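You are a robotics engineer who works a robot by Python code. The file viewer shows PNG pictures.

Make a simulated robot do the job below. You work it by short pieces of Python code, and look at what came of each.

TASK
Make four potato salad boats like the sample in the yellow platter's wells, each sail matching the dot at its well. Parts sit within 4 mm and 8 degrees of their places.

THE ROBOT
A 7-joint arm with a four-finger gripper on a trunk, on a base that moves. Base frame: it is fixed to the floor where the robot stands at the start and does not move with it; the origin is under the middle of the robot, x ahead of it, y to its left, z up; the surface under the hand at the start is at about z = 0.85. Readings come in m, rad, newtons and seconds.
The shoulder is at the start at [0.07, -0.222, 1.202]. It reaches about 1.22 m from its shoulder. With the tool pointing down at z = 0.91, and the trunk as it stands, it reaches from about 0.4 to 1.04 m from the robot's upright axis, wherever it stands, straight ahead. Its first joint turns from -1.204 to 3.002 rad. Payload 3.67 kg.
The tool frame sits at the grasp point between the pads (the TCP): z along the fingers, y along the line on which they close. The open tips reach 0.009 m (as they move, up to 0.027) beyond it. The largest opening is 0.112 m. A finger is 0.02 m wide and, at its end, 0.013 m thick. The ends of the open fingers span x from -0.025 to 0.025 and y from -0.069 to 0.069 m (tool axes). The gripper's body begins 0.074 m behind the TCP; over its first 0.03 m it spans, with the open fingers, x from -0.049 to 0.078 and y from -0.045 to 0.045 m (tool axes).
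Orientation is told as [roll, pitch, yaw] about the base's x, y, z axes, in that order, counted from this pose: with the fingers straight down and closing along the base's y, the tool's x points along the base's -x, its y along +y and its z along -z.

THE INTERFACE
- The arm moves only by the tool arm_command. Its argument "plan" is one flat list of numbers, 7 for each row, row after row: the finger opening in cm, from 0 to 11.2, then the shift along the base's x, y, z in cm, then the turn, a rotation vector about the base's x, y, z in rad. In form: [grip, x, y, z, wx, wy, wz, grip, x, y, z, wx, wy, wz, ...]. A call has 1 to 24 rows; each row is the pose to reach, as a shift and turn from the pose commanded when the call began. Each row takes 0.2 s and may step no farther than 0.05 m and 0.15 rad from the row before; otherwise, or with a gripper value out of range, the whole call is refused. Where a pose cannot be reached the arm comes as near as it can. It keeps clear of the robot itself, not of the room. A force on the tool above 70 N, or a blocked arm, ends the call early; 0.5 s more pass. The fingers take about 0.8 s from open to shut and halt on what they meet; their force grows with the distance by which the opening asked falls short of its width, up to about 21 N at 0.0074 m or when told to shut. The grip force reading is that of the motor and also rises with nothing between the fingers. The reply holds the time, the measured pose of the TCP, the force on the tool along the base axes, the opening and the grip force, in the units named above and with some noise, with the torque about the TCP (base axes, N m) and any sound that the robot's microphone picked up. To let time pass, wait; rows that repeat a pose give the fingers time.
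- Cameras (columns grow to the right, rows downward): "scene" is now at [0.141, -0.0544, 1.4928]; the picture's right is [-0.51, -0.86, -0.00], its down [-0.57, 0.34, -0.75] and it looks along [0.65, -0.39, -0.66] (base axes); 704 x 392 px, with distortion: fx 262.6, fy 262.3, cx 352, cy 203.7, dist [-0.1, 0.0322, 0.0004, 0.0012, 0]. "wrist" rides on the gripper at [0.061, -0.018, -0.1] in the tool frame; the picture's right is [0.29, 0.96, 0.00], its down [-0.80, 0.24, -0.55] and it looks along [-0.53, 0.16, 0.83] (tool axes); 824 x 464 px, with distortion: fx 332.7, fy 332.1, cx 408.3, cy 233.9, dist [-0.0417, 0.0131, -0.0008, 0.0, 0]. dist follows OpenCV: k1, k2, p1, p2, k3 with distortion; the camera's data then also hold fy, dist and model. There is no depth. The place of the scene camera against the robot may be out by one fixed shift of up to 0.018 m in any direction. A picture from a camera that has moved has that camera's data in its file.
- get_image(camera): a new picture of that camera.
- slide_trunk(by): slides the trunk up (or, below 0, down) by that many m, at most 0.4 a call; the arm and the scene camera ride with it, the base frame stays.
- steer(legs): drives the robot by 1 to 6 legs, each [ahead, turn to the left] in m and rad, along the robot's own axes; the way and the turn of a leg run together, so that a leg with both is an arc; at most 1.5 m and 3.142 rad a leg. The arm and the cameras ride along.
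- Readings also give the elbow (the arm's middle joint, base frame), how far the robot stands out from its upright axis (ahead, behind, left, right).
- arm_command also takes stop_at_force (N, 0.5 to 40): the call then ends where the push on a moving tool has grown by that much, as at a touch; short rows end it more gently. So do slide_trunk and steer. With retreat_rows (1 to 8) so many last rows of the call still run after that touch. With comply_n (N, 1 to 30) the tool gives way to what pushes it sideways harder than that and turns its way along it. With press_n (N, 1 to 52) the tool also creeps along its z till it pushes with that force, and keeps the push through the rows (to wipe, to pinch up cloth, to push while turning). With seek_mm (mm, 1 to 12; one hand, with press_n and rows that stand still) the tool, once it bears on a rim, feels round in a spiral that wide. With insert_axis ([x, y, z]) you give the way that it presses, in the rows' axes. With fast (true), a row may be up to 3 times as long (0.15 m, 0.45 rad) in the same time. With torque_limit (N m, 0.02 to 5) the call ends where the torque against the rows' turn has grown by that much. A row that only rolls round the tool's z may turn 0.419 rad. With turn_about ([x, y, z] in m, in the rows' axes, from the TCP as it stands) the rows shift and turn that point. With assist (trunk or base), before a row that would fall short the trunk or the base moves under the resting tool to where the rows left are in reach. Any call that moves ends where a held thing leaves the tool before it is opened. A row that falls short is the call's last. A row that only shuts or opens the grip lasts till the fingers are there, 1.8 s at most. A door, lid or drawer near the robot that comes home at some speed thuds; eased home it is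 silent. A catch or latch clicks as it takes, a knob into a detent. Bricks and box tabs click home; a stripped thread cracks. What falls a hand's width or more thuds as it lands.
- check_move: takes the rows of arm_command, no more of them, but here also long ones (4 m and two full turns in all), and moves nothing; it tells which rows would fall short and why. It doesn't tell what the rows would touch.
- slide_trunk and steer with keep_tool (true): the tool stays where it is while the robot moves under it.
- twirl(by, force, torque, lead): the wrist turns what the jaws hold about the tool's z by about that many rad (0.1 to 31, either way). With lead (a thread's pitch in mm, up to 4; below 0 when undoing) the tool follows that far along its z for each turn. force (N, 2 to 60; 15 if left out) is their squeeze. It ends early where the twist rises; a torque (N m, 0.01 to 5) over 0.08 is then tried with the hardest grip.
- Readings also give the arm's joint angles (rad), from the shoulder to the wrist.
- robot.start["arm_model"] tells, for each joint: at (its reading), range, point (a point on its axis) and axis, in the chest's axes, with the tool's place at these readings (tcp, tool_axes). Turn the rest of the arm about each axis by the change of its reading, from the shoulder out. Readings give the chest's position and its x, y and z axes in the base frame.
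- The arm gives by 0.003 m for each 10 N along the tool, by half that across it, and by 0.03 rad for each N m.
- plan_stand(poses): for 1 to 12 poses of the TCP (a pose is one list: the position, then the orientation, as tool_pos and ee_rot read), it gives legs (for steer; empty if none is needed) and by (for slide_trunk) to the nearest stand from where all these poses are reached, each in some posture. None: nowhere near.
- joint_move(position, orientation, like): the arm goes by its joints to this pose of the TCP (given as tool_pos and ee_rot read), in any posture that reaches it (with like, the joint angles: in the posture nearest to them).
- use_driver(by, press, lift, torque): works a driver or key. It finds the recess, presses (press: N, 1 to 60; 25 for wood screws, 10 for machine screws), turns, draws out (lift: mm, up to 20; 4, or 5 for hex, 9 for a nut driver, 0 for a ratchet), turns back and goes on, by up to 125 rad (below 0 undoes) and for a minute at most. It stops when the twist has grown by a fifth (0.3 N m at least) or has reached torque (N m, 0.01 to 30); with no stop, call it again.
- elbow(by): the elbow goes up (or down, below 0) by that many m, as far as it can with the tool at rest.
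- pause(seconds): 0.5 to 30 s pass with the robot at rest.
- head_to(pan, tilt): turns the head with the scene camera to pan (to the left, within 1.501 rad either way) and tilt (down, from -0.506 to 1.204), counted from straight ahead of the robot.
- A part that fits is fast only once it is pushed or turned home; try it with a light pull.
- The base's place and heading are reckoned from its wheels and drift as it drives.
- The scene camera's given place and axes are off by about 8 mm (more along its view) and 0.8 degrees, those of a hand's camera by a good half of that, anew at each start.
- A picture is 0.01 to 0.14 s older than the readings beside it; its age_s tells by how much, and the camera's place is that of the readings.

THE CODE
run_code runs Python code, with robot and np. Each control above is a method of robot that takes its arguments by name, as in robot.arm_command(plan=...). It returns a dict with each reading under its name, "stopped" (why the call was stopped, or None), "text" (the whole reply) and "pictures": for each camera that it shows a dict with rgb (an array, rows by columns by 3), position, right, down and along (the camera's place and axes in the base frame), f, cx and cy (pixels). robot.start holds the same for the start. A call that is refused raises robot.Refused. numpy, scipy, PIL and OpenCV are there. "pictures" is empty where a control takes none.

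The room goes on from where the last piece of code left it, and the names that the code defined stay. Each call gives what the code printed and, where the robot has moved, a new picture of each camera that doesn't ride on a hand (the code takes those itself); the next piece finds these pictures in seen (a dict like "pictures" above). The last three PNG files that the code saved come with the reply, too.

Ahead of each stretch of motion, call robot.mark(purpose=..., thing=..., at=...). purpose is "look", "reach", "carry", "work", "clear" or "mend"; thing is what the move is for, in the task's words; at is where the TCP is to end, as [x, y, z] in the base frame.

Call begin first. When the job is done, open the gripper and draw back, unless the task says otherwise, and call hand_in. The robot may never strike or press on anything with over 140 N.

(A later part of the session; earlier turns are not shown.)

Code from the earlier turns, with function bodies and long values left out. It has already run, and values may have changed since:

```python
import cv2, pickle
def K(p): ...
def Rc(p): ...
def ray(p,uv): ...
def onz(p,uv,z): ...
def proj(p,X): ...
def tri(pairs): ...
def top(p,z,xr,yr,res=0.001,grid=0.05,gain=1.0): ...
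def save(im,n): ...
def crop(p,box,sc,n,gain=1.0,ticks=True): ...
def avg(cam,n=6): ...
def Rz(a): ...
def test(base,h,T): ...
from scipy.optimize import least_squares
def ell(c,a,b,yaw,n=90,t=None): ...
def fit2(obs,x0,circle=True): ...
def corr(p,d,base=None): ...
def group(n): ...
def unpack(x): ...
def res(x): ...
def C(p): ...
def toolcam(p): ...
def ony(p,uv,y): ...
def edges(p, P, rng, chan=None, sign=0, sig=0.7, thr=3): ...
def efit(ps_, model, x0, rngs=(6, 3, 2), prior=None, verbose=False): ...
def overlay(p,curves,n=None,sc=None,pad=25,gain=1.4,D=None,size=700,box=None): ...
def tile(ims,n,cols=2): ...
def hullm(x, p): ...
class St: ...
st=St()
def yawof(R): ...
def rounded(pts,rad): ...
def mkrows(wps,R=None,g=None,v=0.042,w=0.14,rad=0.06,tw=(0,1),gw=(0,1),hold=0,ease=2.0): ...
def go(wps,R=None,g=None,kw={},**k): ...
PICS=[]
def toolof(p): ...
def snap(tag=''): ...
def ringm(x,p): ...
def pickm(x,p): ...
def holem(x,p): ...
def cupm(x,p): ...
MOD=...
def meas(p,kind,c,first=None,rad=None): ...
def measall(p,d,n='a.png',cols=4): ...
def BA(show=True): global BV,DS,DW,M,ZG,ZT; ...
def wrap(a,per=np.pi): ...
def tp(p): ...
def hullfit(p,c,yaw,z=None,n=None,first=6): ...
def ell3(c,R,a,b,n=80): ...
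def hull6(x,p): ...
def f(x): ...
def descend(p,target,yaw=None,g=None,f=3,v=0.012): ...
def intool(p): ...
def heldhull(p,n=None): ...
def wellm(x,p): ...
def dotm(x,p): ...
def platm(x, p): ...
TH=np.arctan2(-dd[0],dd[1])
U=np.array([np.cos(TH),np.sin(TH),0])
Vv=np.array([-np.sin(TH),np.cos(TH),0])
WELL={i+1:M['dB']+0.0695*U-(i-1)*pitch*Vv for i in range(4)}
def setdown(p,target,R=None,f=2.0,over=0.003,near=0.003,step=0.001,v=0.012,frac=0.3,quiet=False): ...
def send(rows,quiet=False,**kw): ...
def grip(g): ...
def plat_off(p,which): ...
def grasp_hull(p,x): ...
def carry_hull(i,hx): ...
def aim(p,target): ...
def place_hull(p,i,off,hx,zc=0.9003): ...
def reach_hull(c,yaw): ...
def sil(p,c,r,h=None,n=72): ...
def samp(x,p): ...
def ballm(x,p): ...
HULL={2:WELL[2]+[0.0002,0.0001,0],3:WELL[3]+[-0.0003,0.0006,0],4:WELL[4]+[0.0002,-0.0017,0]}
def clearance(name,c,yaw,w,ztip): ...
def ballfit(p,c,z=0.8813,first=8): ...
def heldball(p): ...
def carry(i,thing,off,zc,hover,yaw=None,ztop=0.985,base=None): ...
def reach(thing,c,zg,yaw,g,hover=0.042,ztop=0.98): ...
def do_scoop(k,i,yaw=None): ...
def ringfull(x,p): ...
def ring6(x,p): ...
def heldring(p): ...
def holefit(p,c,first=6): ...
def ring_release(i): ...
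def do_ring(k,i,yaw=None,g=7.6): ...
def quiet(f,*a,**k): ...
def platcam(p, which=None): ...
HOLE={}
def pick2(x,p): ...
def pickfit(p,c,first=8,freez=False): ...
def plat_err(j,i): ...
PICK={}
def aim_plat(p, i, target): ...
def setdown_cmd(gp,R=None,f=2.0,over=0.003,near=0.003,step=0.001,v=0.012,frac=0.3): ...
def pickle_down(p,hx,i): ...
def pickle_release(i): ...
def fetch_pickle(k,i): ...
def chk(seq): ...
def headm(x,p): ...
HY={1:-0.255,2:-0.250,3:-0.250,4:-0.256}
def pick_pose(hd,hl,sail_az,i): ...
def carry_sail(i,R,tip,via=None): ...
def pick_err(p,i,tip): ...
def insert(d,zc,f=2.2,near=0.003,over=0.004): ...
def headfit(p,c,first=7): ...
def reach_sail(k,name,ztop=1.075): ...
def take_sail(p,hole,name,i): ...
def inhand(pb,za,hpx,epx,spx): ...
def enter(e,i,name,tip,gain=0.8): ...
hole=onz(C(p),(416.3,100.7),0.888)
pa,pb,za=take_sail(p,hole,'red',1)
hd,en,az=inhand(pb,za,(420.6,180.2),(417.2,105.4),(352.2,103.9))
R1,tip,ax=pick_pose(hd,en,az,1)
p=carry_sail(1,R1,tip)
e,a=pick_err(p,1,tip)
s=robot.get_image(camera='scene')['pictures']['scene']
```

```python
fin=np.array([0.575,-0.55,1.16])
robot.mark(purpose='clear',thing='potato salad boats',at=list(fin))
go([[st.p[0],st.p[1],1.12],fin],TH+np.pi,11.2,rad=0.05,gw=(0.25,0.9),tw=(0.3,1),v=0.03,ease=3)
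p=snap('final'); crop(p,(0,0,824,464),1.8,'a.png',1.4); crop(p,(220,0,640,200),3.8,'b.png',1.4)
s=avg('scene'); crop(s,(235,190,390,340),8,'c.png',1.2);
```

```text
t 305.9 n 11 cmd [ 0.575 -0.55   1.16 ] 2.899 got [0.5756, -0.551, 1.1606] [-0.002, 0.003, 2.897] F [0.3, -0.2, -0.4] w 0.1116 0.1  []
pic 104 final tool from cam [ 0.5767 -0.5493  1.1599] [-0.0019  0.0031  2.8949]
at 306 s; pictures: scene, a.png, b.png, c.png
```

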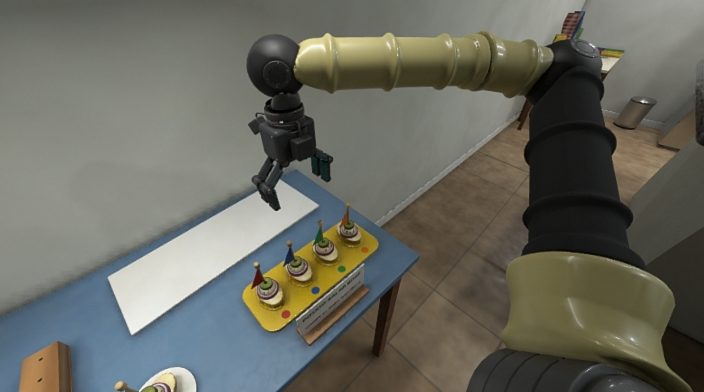

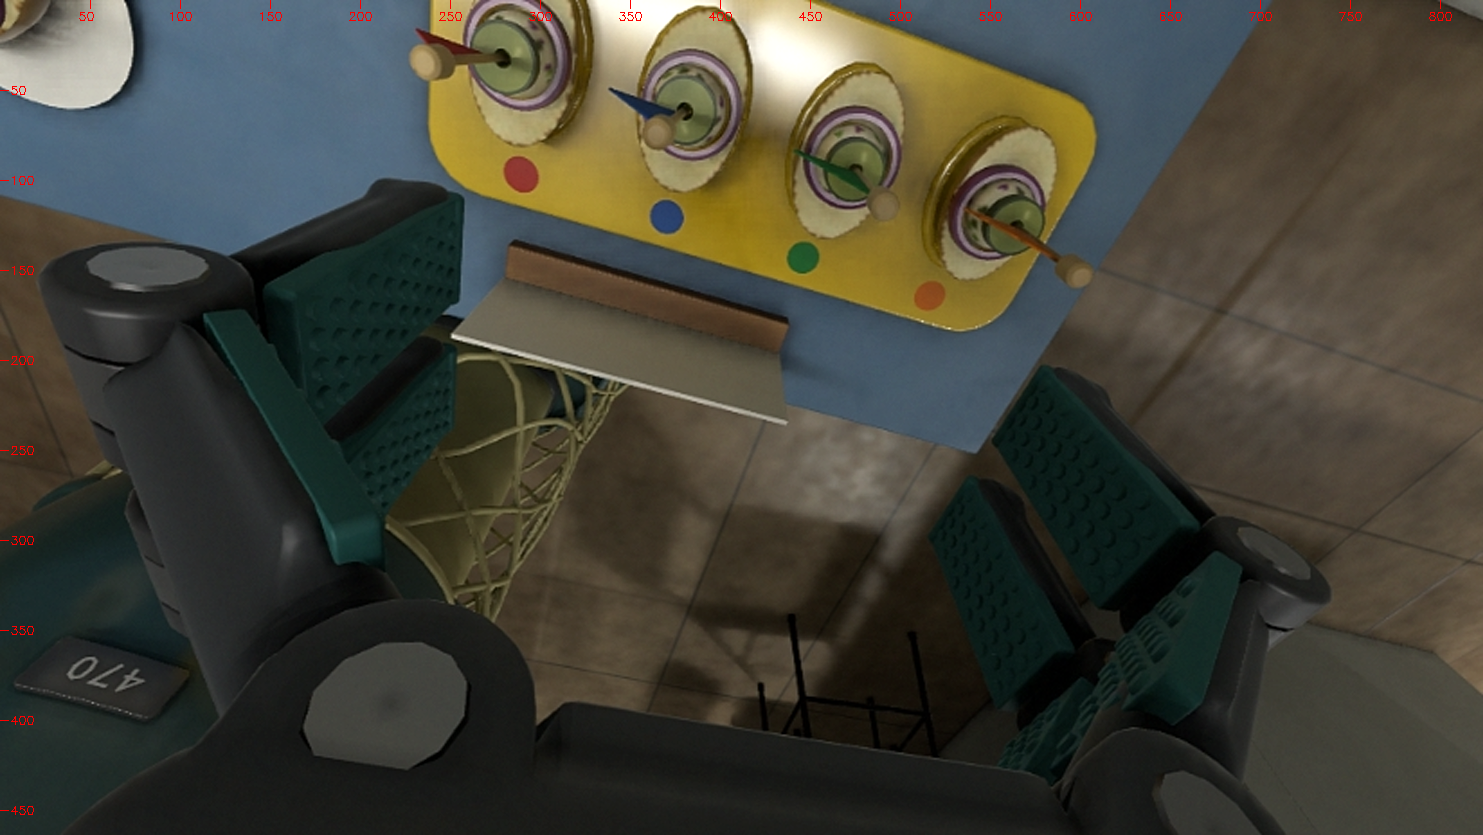

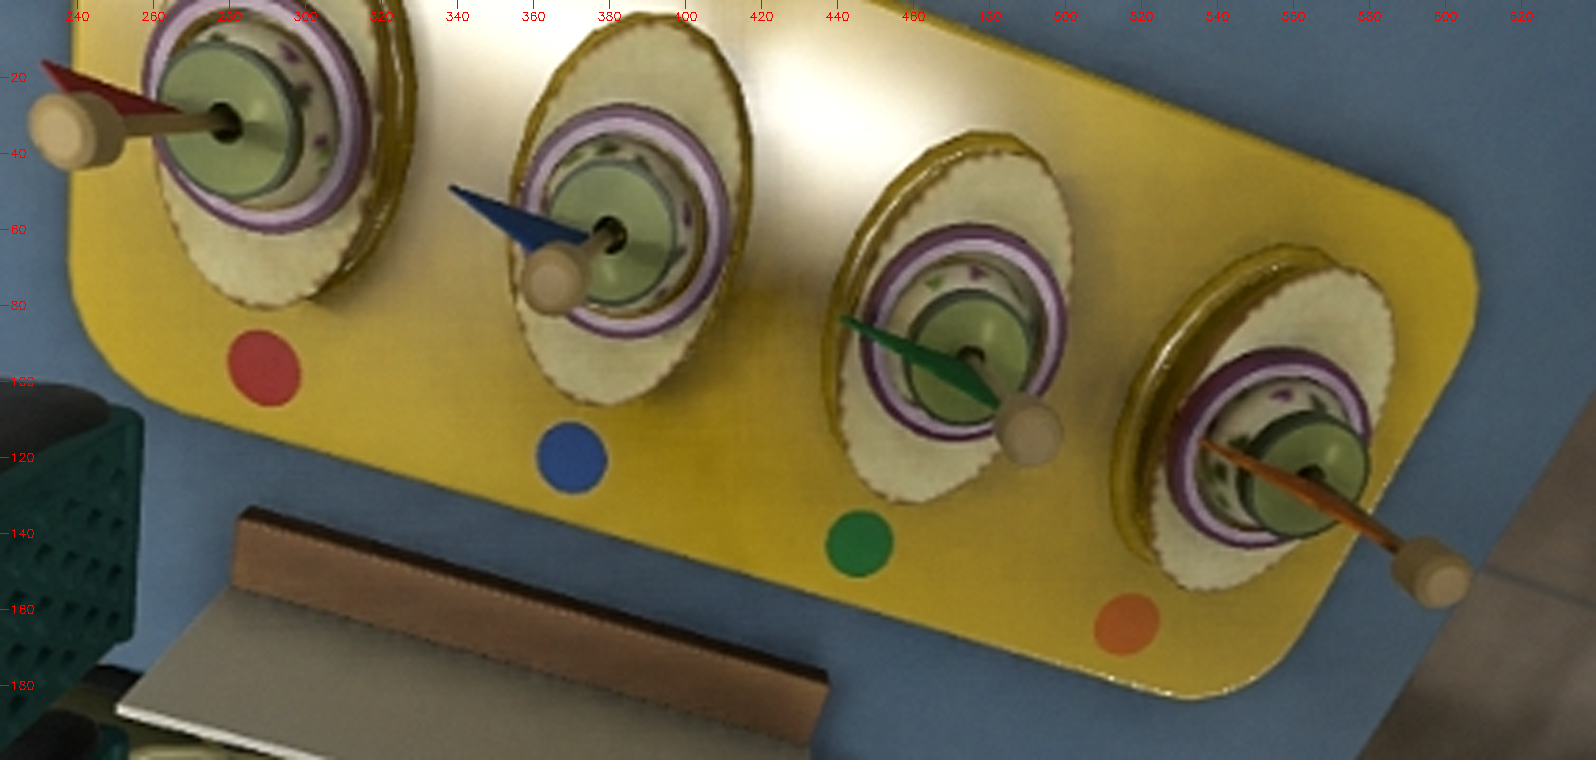

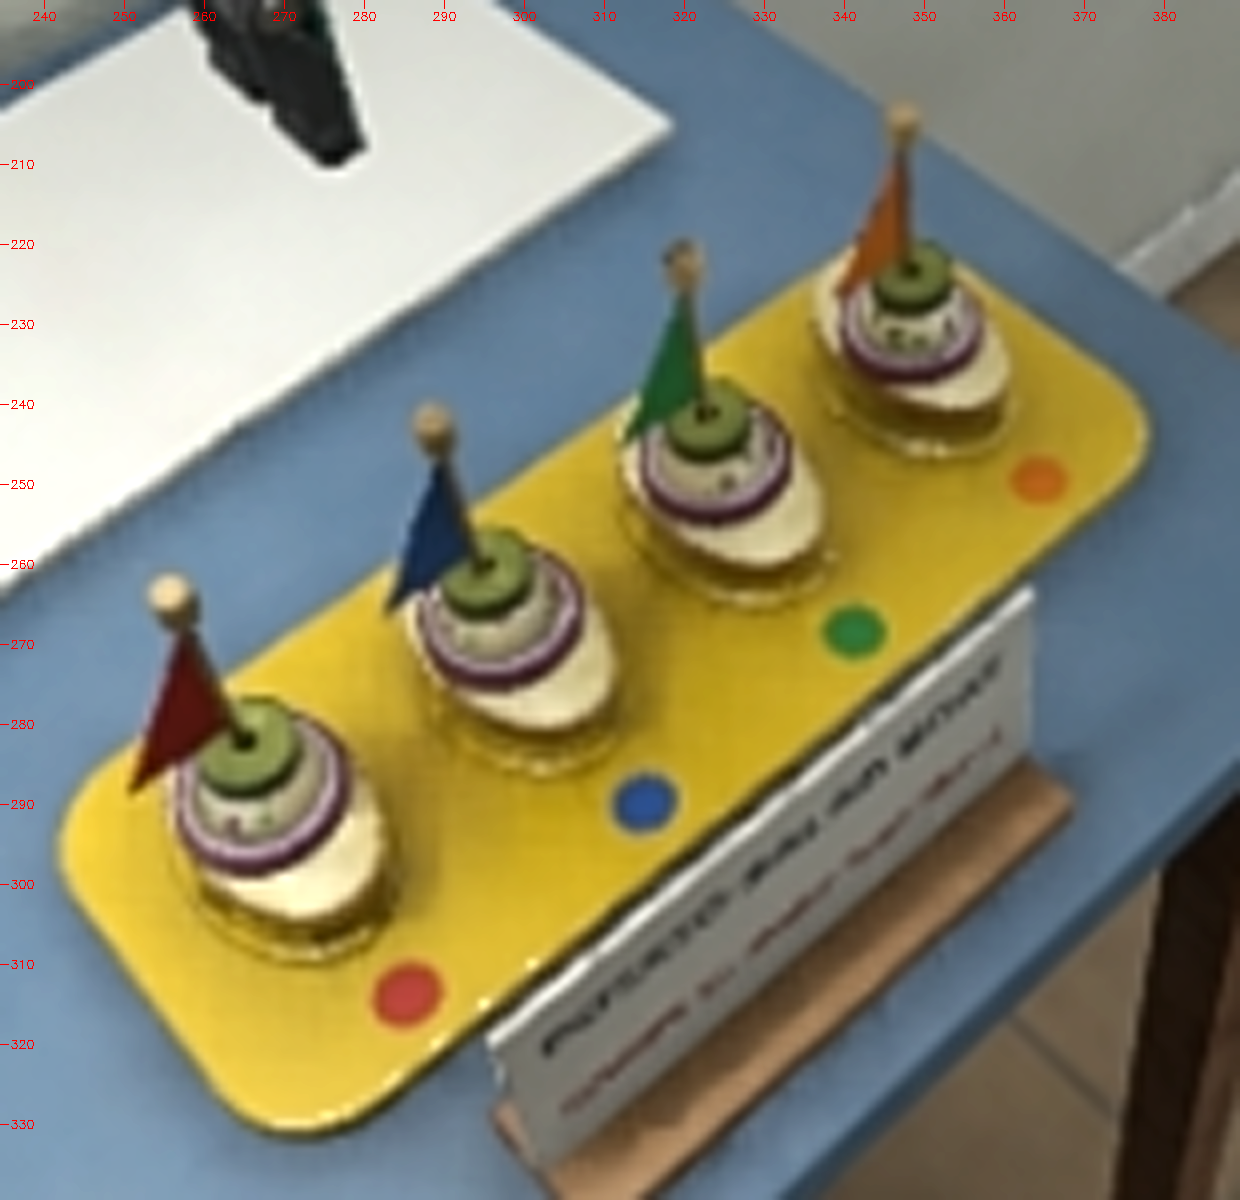

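```python
pc=platcam(PICS[104]); print(pc['off'],pc['nd']); B2=np.c_[U,Vv]
heads={1:(235.3,34.6),2:(364.2,73.5),3:(491,113.5),4:(600,152.5)}; tips={1:(230.3,15.5),2:(337.3,48.5),3:(440,82.5),4:(535,115)}
cur=[]
for i in (1,2,3,4):
    xh,_=quiet(hullfit,pc,HULL[i],TH,z=0.891,first=3)
    xr,q,D,m=meas(pc,'r',[*HULL[i][:2],0.9011],first=3,rad=0.0246)
    xk,qk,D=efit(pc,lambda x,p:[(ell(x[:3],x[3],x[3],0,70),[0.8,.8,-1.2],-1,None)],[*PICK[i][:2],0.9243,0.0144],(3,2.5,2),prior=[1,1,1e-6,0.0003])
    hd=onz(pc,heads[i],1.003); sl=onz(pc,tips[i],1.003-0.0725); f=lambda x:np.round((np.r_[x[:2],0]-WELL[i]*[1,1,0])@B2*1000,1)
    low=np.r_[HOLE[i][:2],0.89]; base=low+(hd-low)*(0.0405/0.113)
    print(i,'hull',f(xh),round(np.degrees(xh[2]-TH),1),'ring',f(xr),'slice',f(xk),'head',f(hd),'lean deg',round(np.degrees(np.linalg.norm((hd-low)[:2])/0.113),1),'sail to hull deg',round(np.degrees(np.arctan2(*(sl-base)[1::-1])-HY[i]),1))
    cur+=[ell([*xh[:2],0.891],xh[3],xh[4],xh[2]),ell(xr[:3],xr[3],xr[3],0,40),ell(xk[:3],xk[3],xk[3],0,30)]
overlay(pc,cur,'a.png',box=(220,0,640,200),sc=3.8);
```

```text
[0.0012 0.0011 0.    ] 4
1 hull [-0.8  2.4] 9.4 ring [ 0.7 -0.7] slice [-0.2 -1.8] head [0.9 1.5] lean deg 1.9 sail to hull deg 88.3
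2 hull [ 2.1 -1. ] 0.4 ring [ 1.3 -0.5] slice [2.1 1.1] head [1.4 6.6] lean deg 3.7 sail to hull deg 88.1
3 hull [-0.6  0.6] -0.4 ring [ 1.5 -0.4] slice [-0.2  1.8] head [1.7 3.3] lean deg 1.9 sail to hull deg 89.3
4 hull [ 0.6 -2.4] -0.7 ring [-1.6 -0.6] slice [-1.2 -1.2] head [-0.5  0.2] lean deg 0.6 sail to hull deg 89.0
at 306 s; pictures: a.png
```

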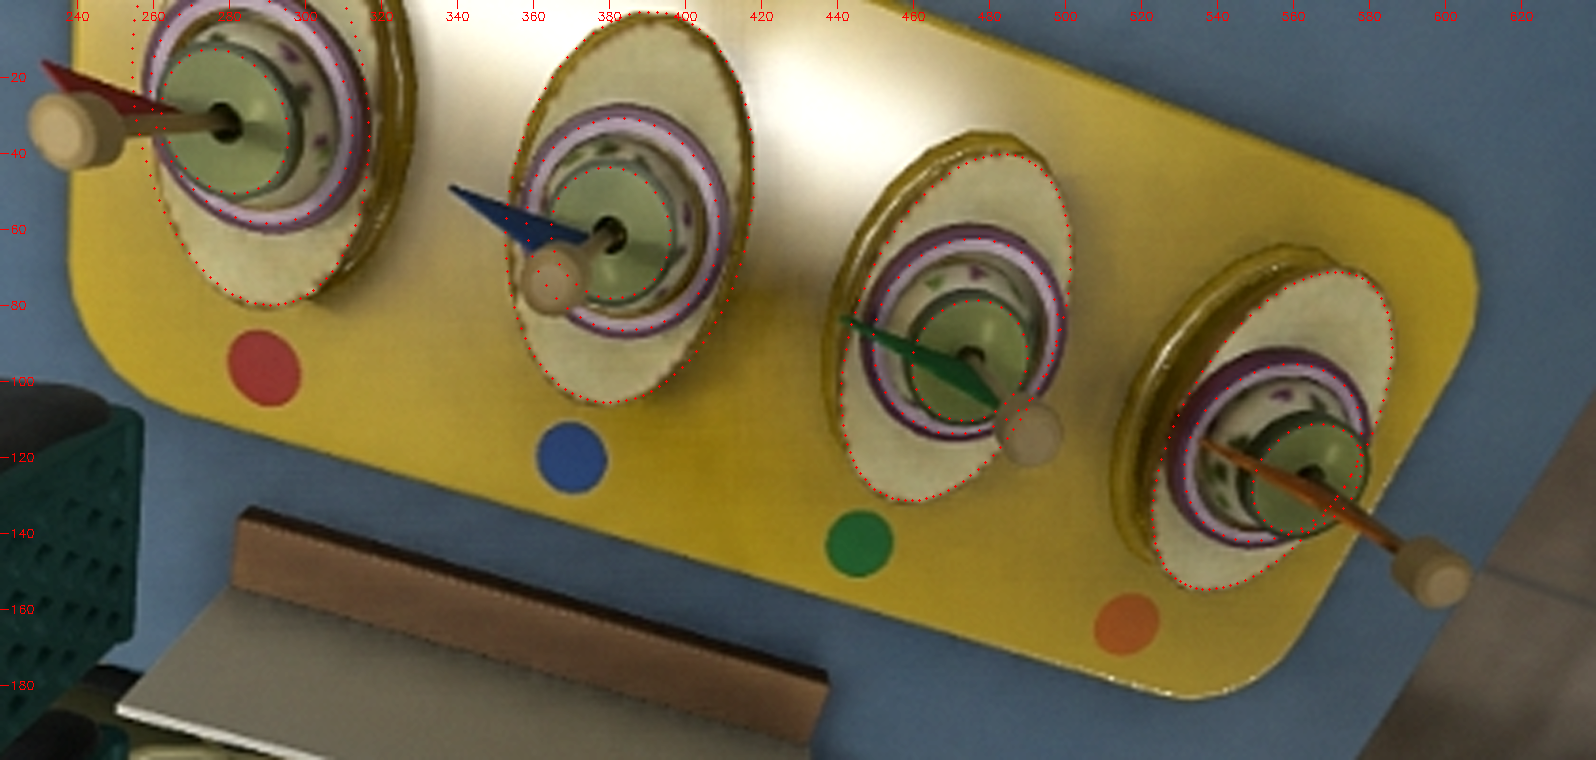

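```python
B2=np.c_[U,Vv]; f=lambda x,i:np.round((np.r_[x[:2],0]-WELL[i]*[1,1,0])@B2*1000,1)
ims=[]
for j in (93,95,96,100,103,104):
    pc=platcam(PICS[j]); out=[j,pc['nd']]
    for i in (1,2):
        uv=proj(pc,HOLE[i])
        if not(0<uv[0]<820 and 20<uv[1]<300): continue
        xr,q,D,m=meas(pc,'r',[*HULL[i][:2],0.9011],first=3,rad=0.0246)
        xk,qk,D=efit(pc,lambda x,p:[(ell(x[:3],x[3],x[3],0,70),[0.8,.8,-1.2],-1,None)],[*PICK[i][:2],0.9243,0.0144],(4,2.5,2),prior=[1,1,1e-6,0.0003])
        xh,a=quiet(hullfit,pc,HULL[i],TH,z=0.891,first=3)
        out+=['|',i,'hull',f(xh,i),round(float(np.degrees(xh[2]-TH)),1),'ring',f(xr,i),'slice',f(xk,i)]
        if j==100: ims.append(a)
    print(*out)
prs=[]
for j,uv in ((96,(405.8,181)),(100,(570.5,174.5)),(104,(364.2,73.5))):
    pc=platcam(PICS[j]); x,q,a=quiet(headfit,pc,onz(pc,uv,1.003),3); prs.append((pc,proj(pc,x))); print(j,f(x,2),q); ims.append(a)
X_,e=tri(prs); print(f(X_,2),X_[2],e)
tile(ims,'a.png',3)
```

```text
93 2 | 1 hull [-0.1 -0.6] 0.5 ring [ 0.6 -0.6] slice [-0.8 -1.9] | 2 hull [-0.7 -0.9] -3.3 ring [ 1.3 -0.5] slice [ 1.1 -0.6]
95 2 | 1 hull [-0.2 -0.7] -0.2 ring [ 0.6 -0.8] slice [-0.7 -2.1] | 2 hull [-0.5 -0.8] 0.5 ring [ 1.3 -0.4] slice [2.  1.2]
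96 3 | 1 hull [-0.2 -0.8] 0.2 ring [ 0.5 -0.8] slice [-0.8 -2.1] | 2 hull [ 1.1 -0.9] 0.5 ring [ 1.2 -0.4] slice [1.8 1.2]
100 3 | 1 hull [-1.2 -0.5] -0.2 ring [ 0.6 -0.1] slice [-0.9 -1.7] | 2 hull [ 0.6 -0.4] -0.1 ring [ 1.4 -0.3] slice [2.  1.1]
103 3 | 1 hull [ 0.4 -0.8] 1.2 ring [0.7 0.4] slice [-0.2 -0.9] | 2 hull [ 1.  -0.6] 0.9 ring [1.5 0.1] slice [2.1 1.4]
104 4 | 1 hull [-0.8  2.4] 9.4 ring [ 0.7 -0.7] slice [-0.2 -1.8] | 2 hull [ 2.1 -1. ] 0.4 ring [ 1.3 -0.5] slice [2.1 1.1]
96 [-0.   5.5] (30, 0.08)
100 [0.2 3.9] (29, 0.1)
104 [0.8 6.5] (29, 0.18)
[1.4 6.1] 1.0063756922537057 [array([-0.7,  0.2]), array([ 0.1, -0.2]), array([0.2, 0.1])]
at 306 s; pictures: a.png
```

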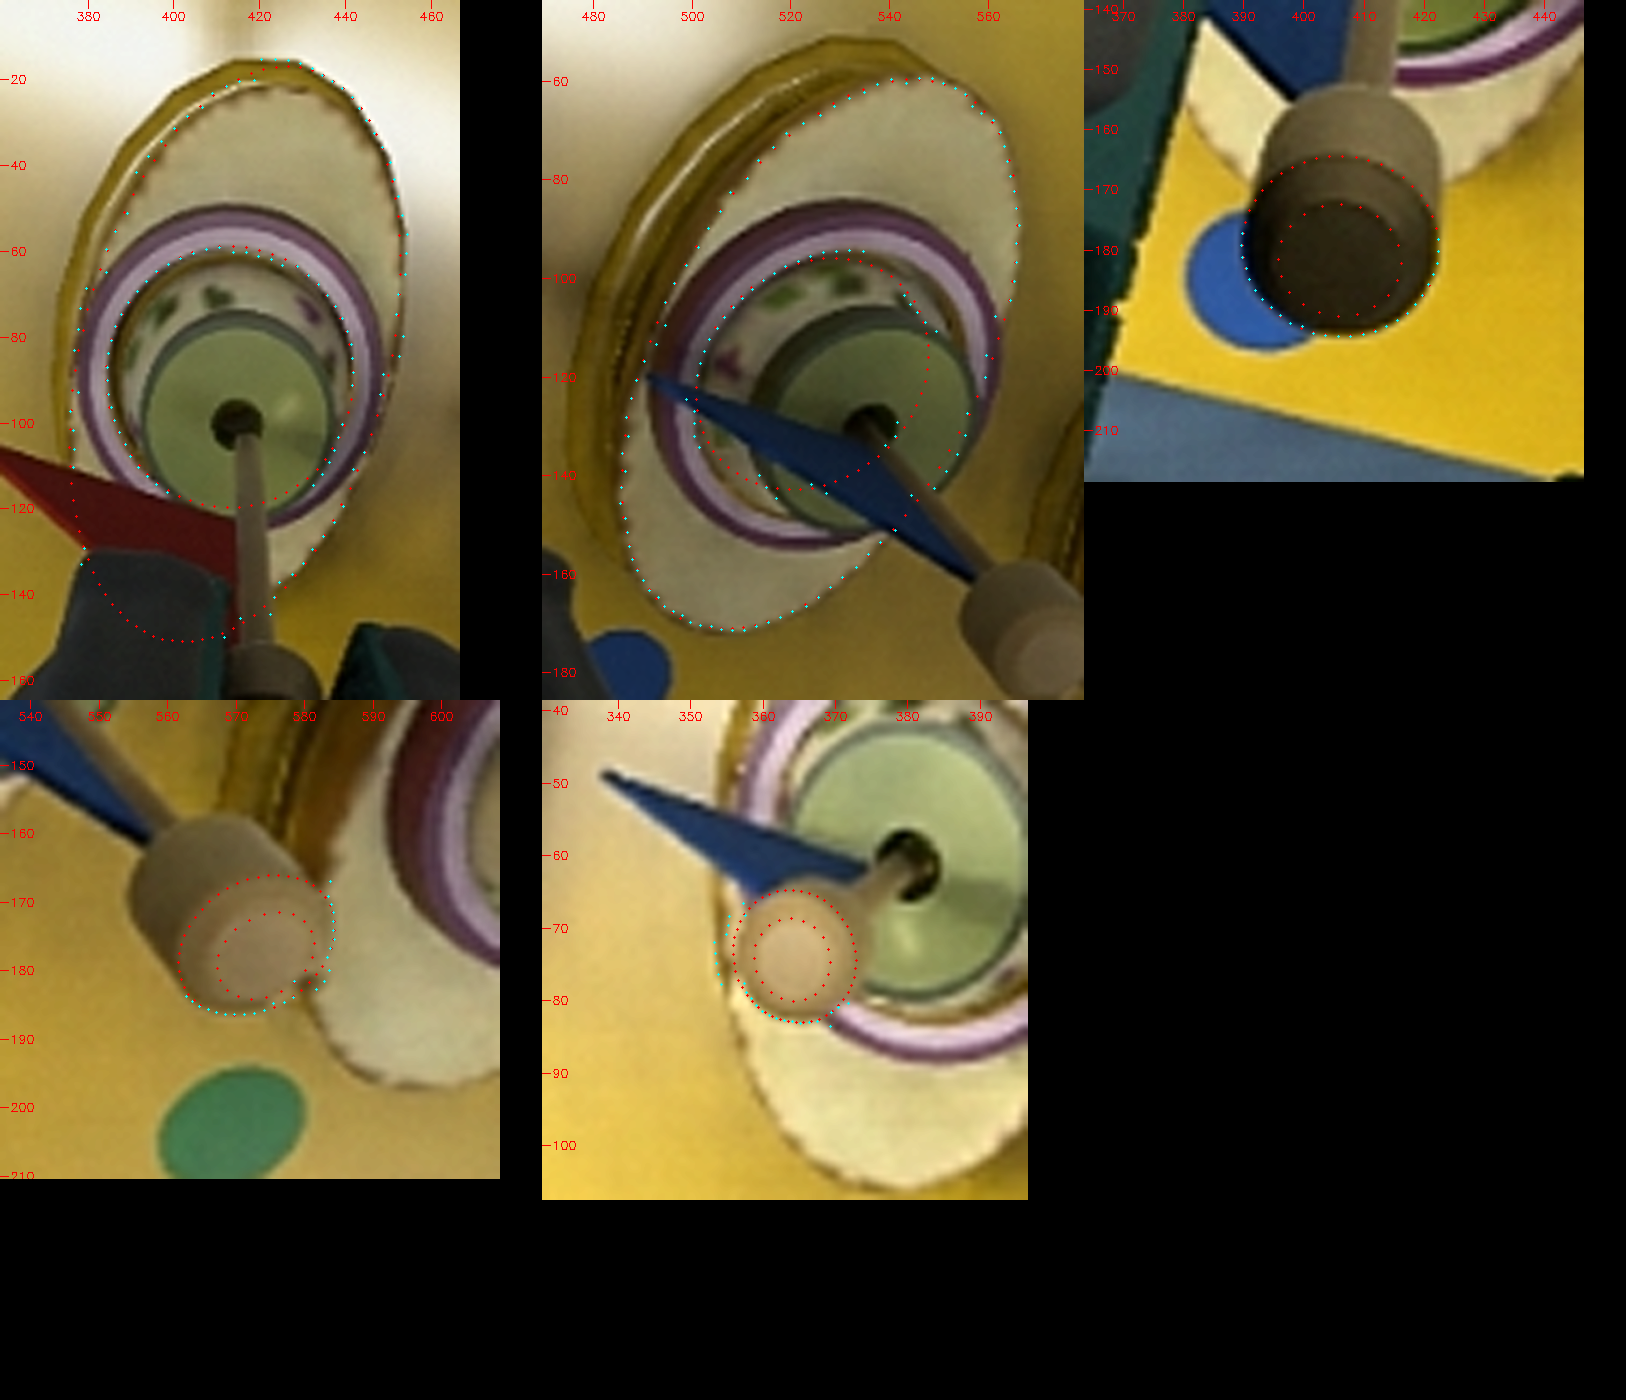

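```python
goal=WELL[2]+0.0008*U-0.0012*Vv
c=np.array([0.5880,-0.5200,0])
robot.mark(purpose='mend',thing='blue sail',at=[c[0],c[1],1.0165])
go([[c[0],c[1],1.10],[c[0],c[1],1.048]],Rz(2.874),4.0,rad=0.04,v=0.025,gw=(0,0.5),ease=2.5)
p=snap('blue mend hover'); pc=platcam(p); t,Rt=tp(p)
x,q,a=headfit(pc,np.r_[(WELL[2]+0.001*U+0.006*Vv)[:2],1.0035],5); print('head',f(x,2),'pad line',f(t-pc['off']+Rt@[-0.0135,0.0003,-0.02],2),pc['nd'])
tile([a,crop(p,(330,30,500,200),4,None,1.8)],'a.png')
```

```text
t 307.8 n 8 cmd [ 0.588 -0.52   1.048] 2.874 got [0.5883, -0.521, 1.048] [0.0, -0.002, 2.882] F [0.7, 0.4, 0.4] w 0.0401 0.0  []
pic 105 blue mend hover tool from cam [ 0.5903 -0.5203  1.0483] [-0.0008 -0.0017  2.8794]
head [ 0.6015 -0.5179  1.0035] (29, 0.08)
head [0.6 5.6] pad line [ 2.5 -1.4] 3
at 308 s; pictures: scene, a.png
```

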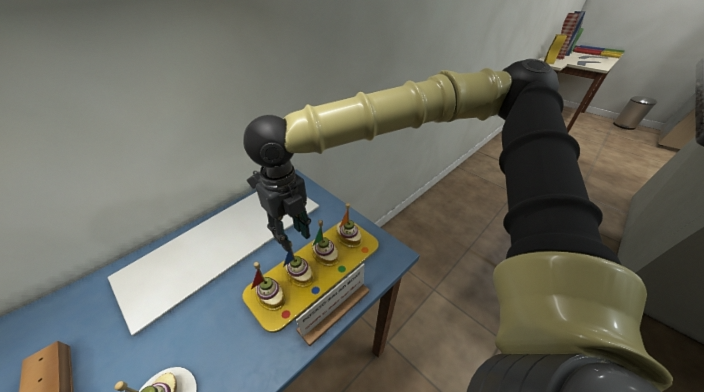

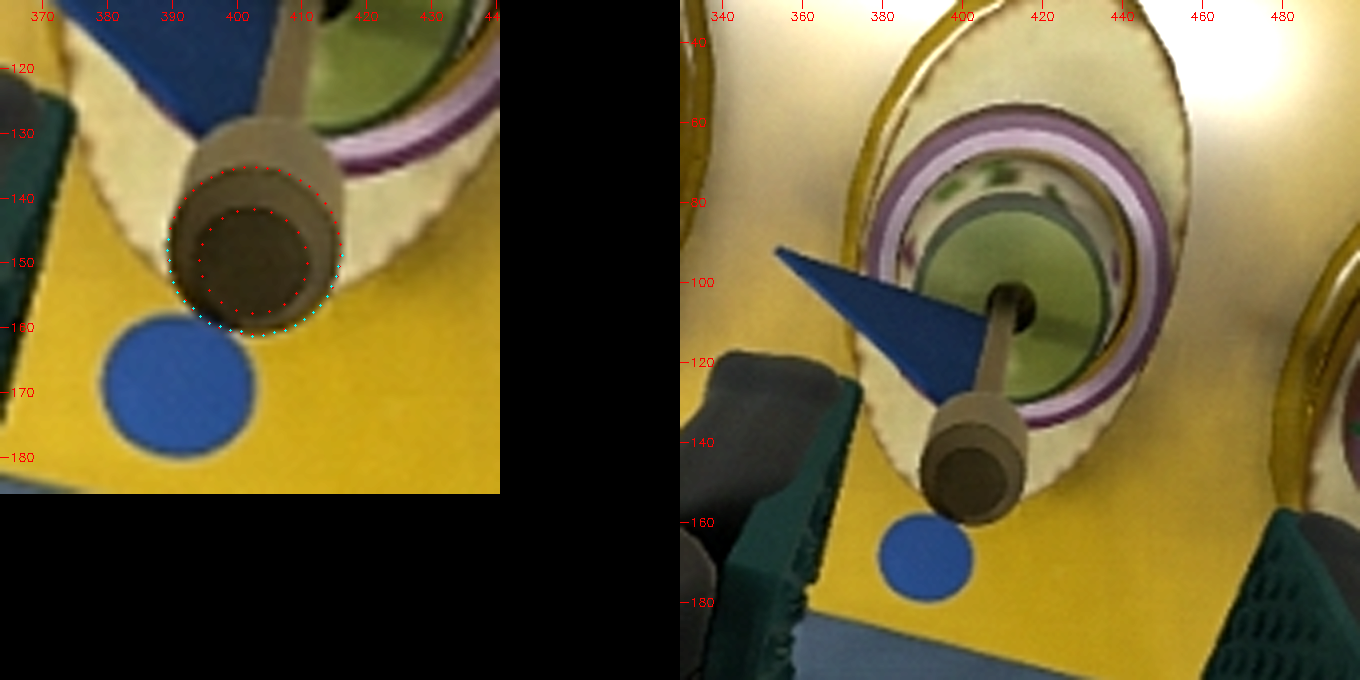

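```python
print(st.p, st.g)
print(WELL, HOLE, U, Vv, TH)
print(len(PICS))
p=snap('hover2')
```

```text
[ 0.588 -0.52   1.048] 4.0
{1: array([ 0.622 , -0.4324,  0.8645]), 2: array([ 0.5995, -0.5232,  0.8645]), 3: array([ 0.5771, -0.614 ,  0.8645]), 4: array([ 0.5547, -0.7047,  0.8645])} {1: array([ 0.6211, -0.4343,  0.9155]), 2: array([ 0.5995, -0.5238,  0.9153]), 3: array([ 0.5771, -0.614 ,  0.9152]), 4: array([ 0.5539, -0.7056,  0.9143])} [ 0.9708 -0.2397  0.    ] [0.2397 0.9708 0.    ] -0.2420932098724484
106
pic 106 hover2 tool from cam [ 0.5903 -0.5203  1.0483] [-0.0008 -0.0017  2.8794]
at 308 s; pictures: none, as the robot has not moved
```

```python
save(PICS[-1]['rgb'],'a.png')
pc=platcam(PICS[-1]); print(pc['off'],pc['nd'])
x,q,ov=headfit(pc,[0.601,-0.518,1.0035]); print(f(x,2)); save(ov,'b.png')
t,R=tp(pc); print(t,f(t,2))
```

```text
[0.0015 0.0011 0.    ] 3
head [ 0.6015 -0.5179  1.0035] (29, 0.09)
[0.6 5.6]
[ 0.589  -0.5206  1.047 ] [-10.8  -0. ]
at 308 s; pictures: a.png, b.png
```

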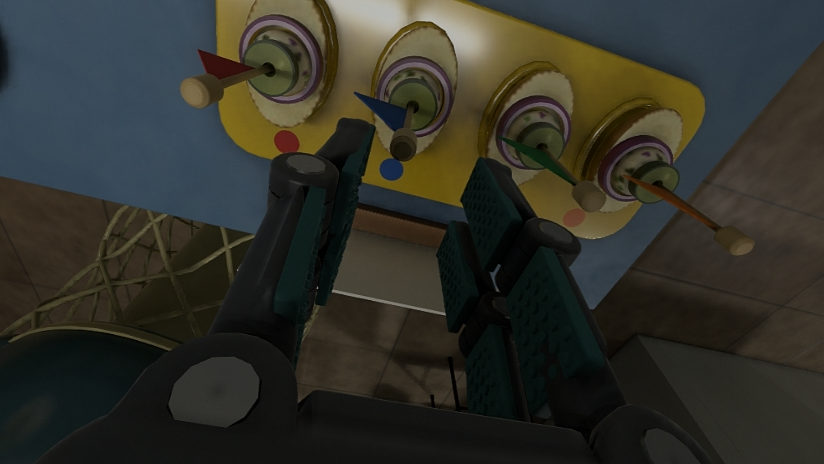

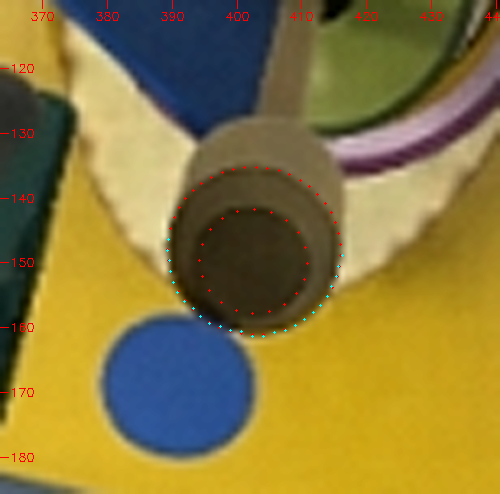

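```python
robot.mark(purpose='mend',thing='blue sail',at=[float(st.p[0]),float(st.p[1]),1.0168])
r=go([[st.p[0],st.p[1],1.0168]],v=0.012,ease=1.0,kw=dict(stop_at_force=2.5))
p=snap('mend low'); save(p['rgb'],'a.png')
pc=platcam(p); print(pc['off'],pc['nd'])
x,q,ov=headfit(pc,[0.6015,-0.5179,1.0035]); print(f(x,2)); save(ov,'b.png')
t,R=tp(pc); print(t,f(t,2))
```

```text
t 309.5 n 4 cmd [ 0.588  -0.52    1.0168] 2.874 got [0.5895, -0.5213, 1.0163] [0.0, -0.002, 2.882] F [-0.8, 0.4, 0.0] w 0.0401 0.0  []
pic 107 mend low tool from cam [ 0.5903 -0.5197  1.0182] [0.0001 0.0005 2.8786]
[0.0015 0.0011 0.    ] 3
head [ 0.601  -0.5175  1.0035] (29, 0.14)
[0.  5.8]
[ 0.589  -0.5201  1.0169] [-11.    0.5]
at 310 s; pictures: scene, a.png, b.png
```

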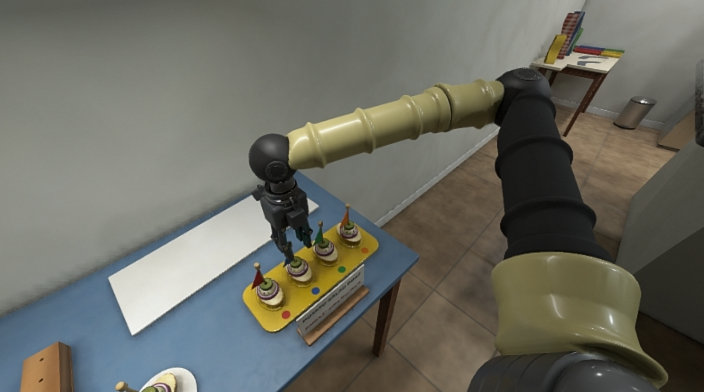

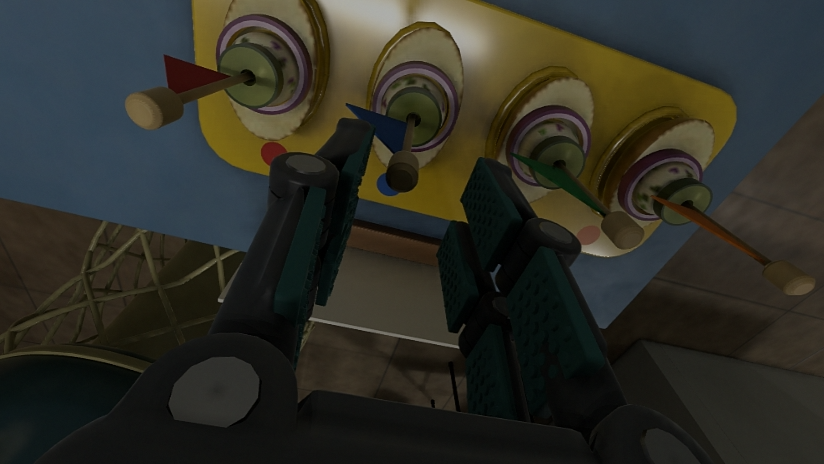

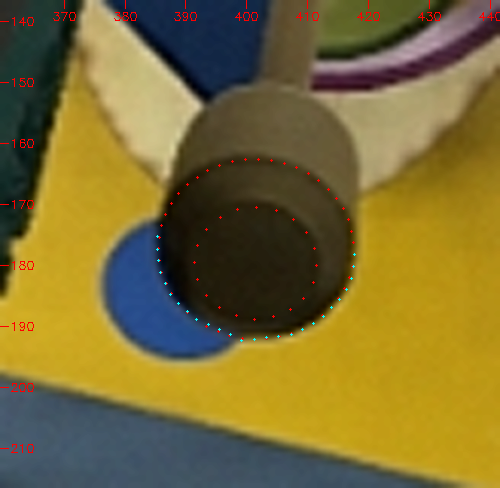

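```python
r=grip(0.55)
p=snap('mend shut'); save(p['rgb'],'a.png')
pc=platcam(p); print(pc['off'],pc['nd'])
t,R=tp(pc); print(t,f(t,2))
a=crop(PICS[107],(340,10,490,210),4,None,1.8); b=crop(p,(340,10,490,210),4,None,1.8)
save(np.hstack([a,b]),'b.png')
```

```text
t 310.8 n 1 cmd [ 0.588  -0.52    1.0168] 2.874 got [0.5895, -0.5216, 1.0166] [0.001, -0.002, 2.874] F [0.1, 0.1, -0.2] w 0.0123 14.0  []
pic 108 mend shut tool from cam [ 0.5899 -0.5196  1.0166] [-0.0008 -0.0008  2.8747]
[0.0017 0.0013 0.    ] 2
[ 0.5884 -0.5201  1.0154] [-11.6   0.3]
at 311 s; pictures: scene, a.png, b.png
```

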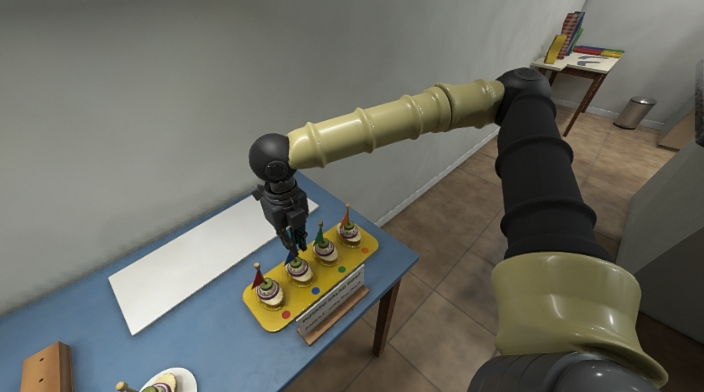

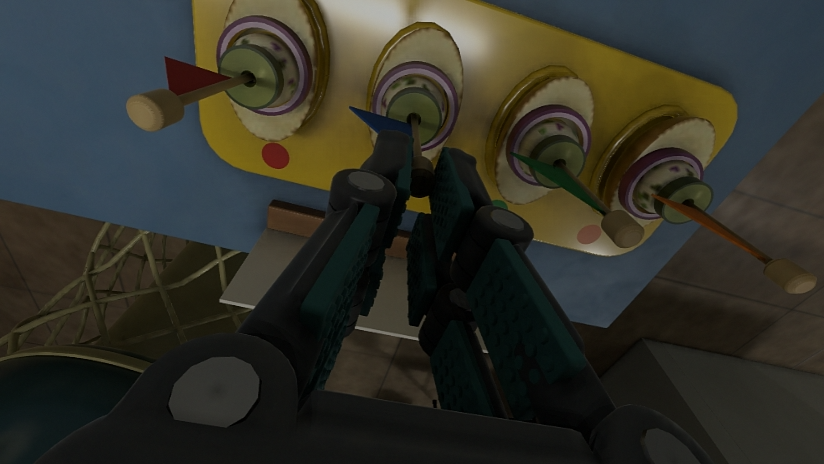

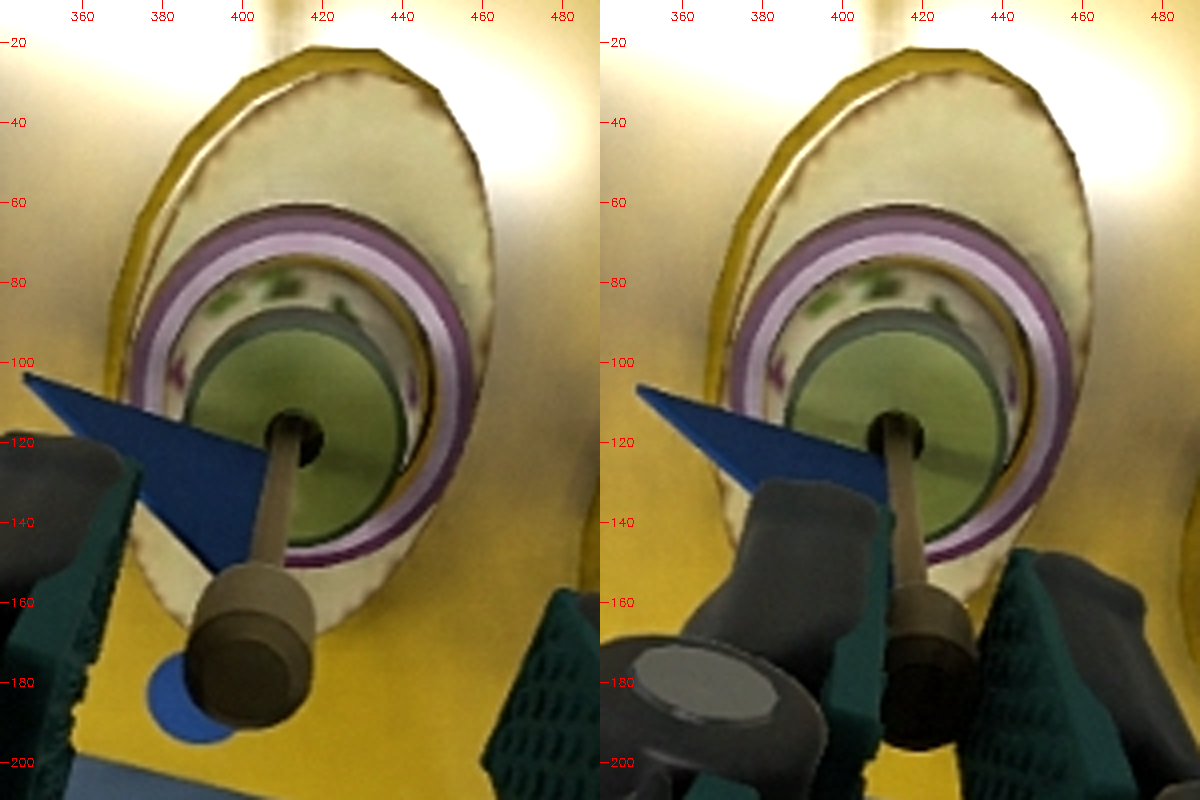

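```python
a=crop(PICS[107],(385,85,445,200),8,None,2.2); b=crop(PICS[108],(385,85,445,200),8,None,2.2)
save(np.hstack([a,b]),'b.png')
```

```text
at 311 s; pictures: b.png
```

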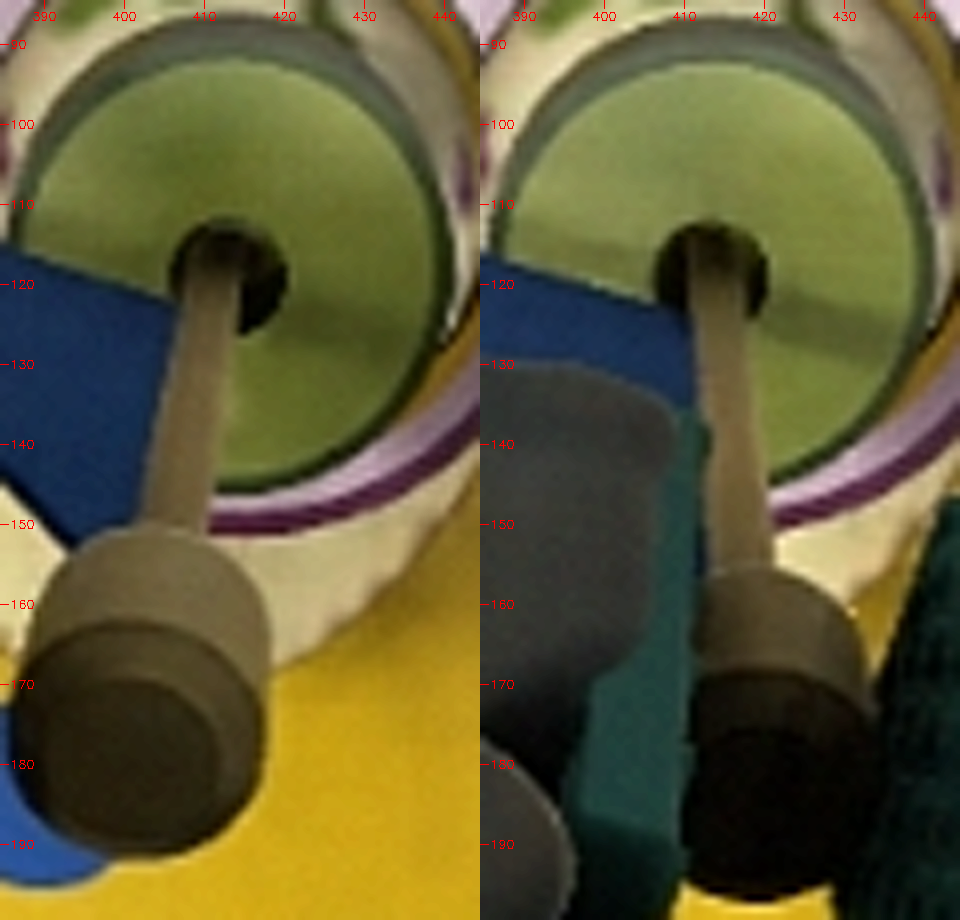

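```python
def bp(pc,uv,z):
    s=least_squares(lambda x:np.ravel(proj(pc,np.array([x[0],x[1],z])))-np.array(uv),[0.6,-0.52],x_scale=0.001); return np.r_[s.x,z]
for k,hole,sh,hd in ((107,(412.8,119),(411,119),(401.7,179)),(108,(413.3,119.5),(414.2,119.5),(421.5,184))):
    pc=platcam(PICS[k],which=(1,4))
    print(k,pc['off'],'hole',f(bp(pc,hole,0.9153),2),'shaft',f(bp(pc,sh,0.9153),2),'head',f(bp(pc,hd,1.0035),2))
    x,ov=hullfit(pc,WELL[2],TH); print('hull',f(x,2))
    print(MOD.keys())
```

```text
107 [0.0015 0.0009 0.    ] hole [-0.   0.8] shaft [-0.3  1.8] head [0.4 6. ]
hull [ 0.6009 -0.5241 -0.2538  0.047   0.0283  0.0217  0.8914] (121, 0.44)
hull [ 1.5 -0.6]
dict_keys(['r', 'k', 's', 'p'])
108 [0.0017 0.0013 0.    ] hole [-0.6  0.3] shaft [-0.5 -0.2] head [ 0.5 -1.7]
hull [ 0.5993 -0.5238 -0.2295  0.0487  0.0282  0.0219  0.8914] (116, 0.43)
hull [-0.1 -0.7]
dict_keys(['r', 'k', 's', 'p'])
at 311 s; pictures: none, as the robot has not moved
```

```python
r=send([[0.55,0,0,0.08,0,0,0],[0.55,0,0,0.16,0,0,0]])
p=snap('mend lifted')
pc=platcam(p,which=(1,4)); print(pc['off'],pc['nd'])
t,R=tp(pc); print(t,f(t,2))
a=crop(PICS[108],(385,85,445,200),8,None,2.2); b=crop(p,(385,85,445,200),8,None,2.2)
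save(np.hstack([a,b]),'b.png')
```

```text
t 311.7 n 2 cmd [ 0.588  -0.52    1.0184] 2.874 got [0.5892, -0.5212, 1.0187] [-0.001, -0.002, 2.874] F [-0.9, 0.4, 0.3] w 0.0123 13.3  []
pic 109 mend lifted tool from cam [ 0.5883 -0.5197  1.0169] [-0.0023 -0.0003  2.875 ]
[0.0013 0.0018 0.    ] 2
[ 0.5873 -0.5207  1.0156] [-12.5  -0.5]
at 312 s; pictures: scene, b.png
```

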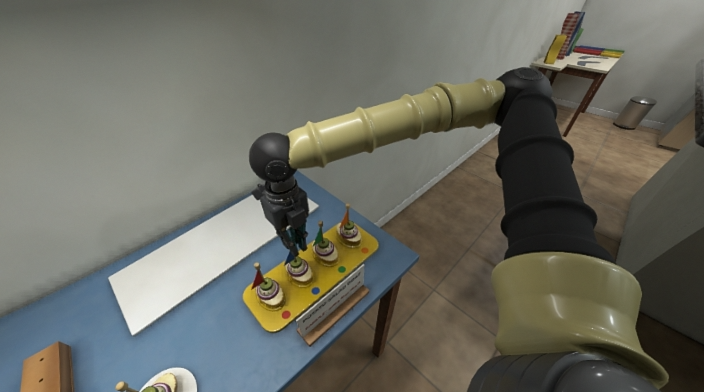

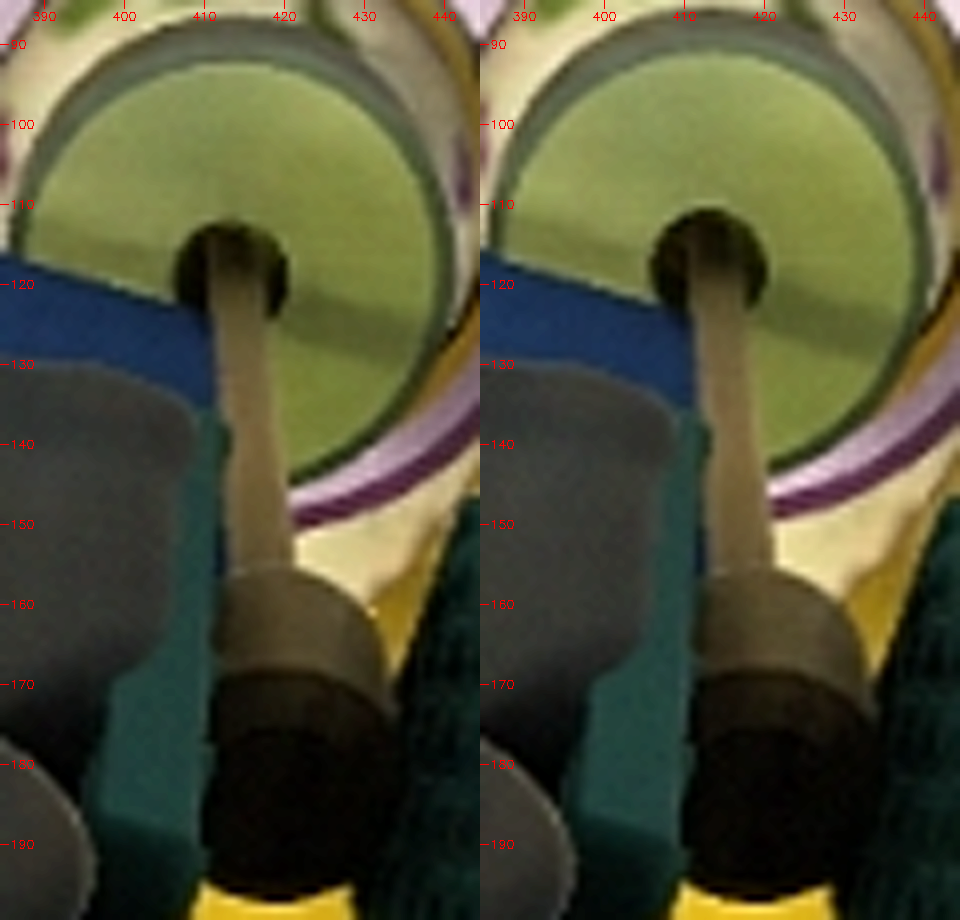

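```python
d=Vv*0.13
r=send([[0.55,d[0]/2,d[1]/2,0,0,0,0],[0.55,d[0],d[1],0,0,0,0]])
p=snap('mend shifted')
pc=platcam(p,which=(1,4)); print(pc['off'],pc['nd'])
t,R=tp(pc); print(t,f(t,2))
a=crop(PICS[109],(385,85,445,200),8,None,2.2); b=crop(p,(385,85,445,200),8,None,2.2)
save(np.hstack([a,b]),'b.png')
def shift(pa,pb,box):
    x0,y0,x1,y1=box
    A=cv2.cvtColor(pa['rgb'],cv2.COLOR_RGB2GRAY).astype(np.float32); B=cv2.cvtColor(pb['rgb'],cv2.COLOR_RGB2GRAY).astype(np.float32)
    W=np.array([[1,0,x0],[0,1,y0]],np.float32)
    _,W=cv2.findTransformECC(A[y0:y1,x0:x1].copy(),B,W,cv2.MOTION_TRANSLATION,(3,200,1e-6))
    return np.round([W[0,2]-x0,W[1,2]-y0],2)
for nm,box in (('hull tip',(395,15,465,55)),('ring',(380,55,450,74)),('slice top',(390,84,440,106)),('boat3',(500,100,595,135)),('boat1',(215,10,325,50))):
    print(nm,[shift(PICS[k],PICS[k+1],box) for k in (107,108,109)])
```

```text
t 312.3 n 2 cmd [ 0.5883 -0.5187  1.0184] 2.874 got [0.5881, -0.5188, 1.0201] [0.001, -0.002, 2.874] F [-0.4, -0.4, -0.7] w 0.0123 13.4  []
pic 110 mend shifted tool from cam [ 0.5891 -0.5189  1.0184] [-0.0007 -0.002   2.875 ]
[0.0011 0.0011 0.    ] 2
[ 0.5883 -0.5192  1.0172] [-11.9   1.2]
hull tip [array([-0.17,  0.23], dtype=float32), array([-0.43, -0.75], dtype=float32), array([1.6 , 0.37], dtype=float32)]
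ring [array([0.05, 0.14], dtype=float32), array([-0.19, -1.09], dtype=float32), array([1.95, 0.18], dtype=float32)]
slice top [array([0.07, 0.34], dtype=float32), array([-0.36, -0.97], dtype=float32), array([2.18, 0.4 ], dtype=float32)]
boat3 [array([ 0.12, -0.77], dtype=float32), array([-0.77, -1.18], dtype=float32), array([1.32, 0.04], dtype=float32)]
boat1 [array([0.22, 1.44], dtype=float32), array([ 0.23, -0.91], dtype=float32), array([2.3 , 0.44], dtype=float32)]
at 312 s; pictures: scene, b.png
```

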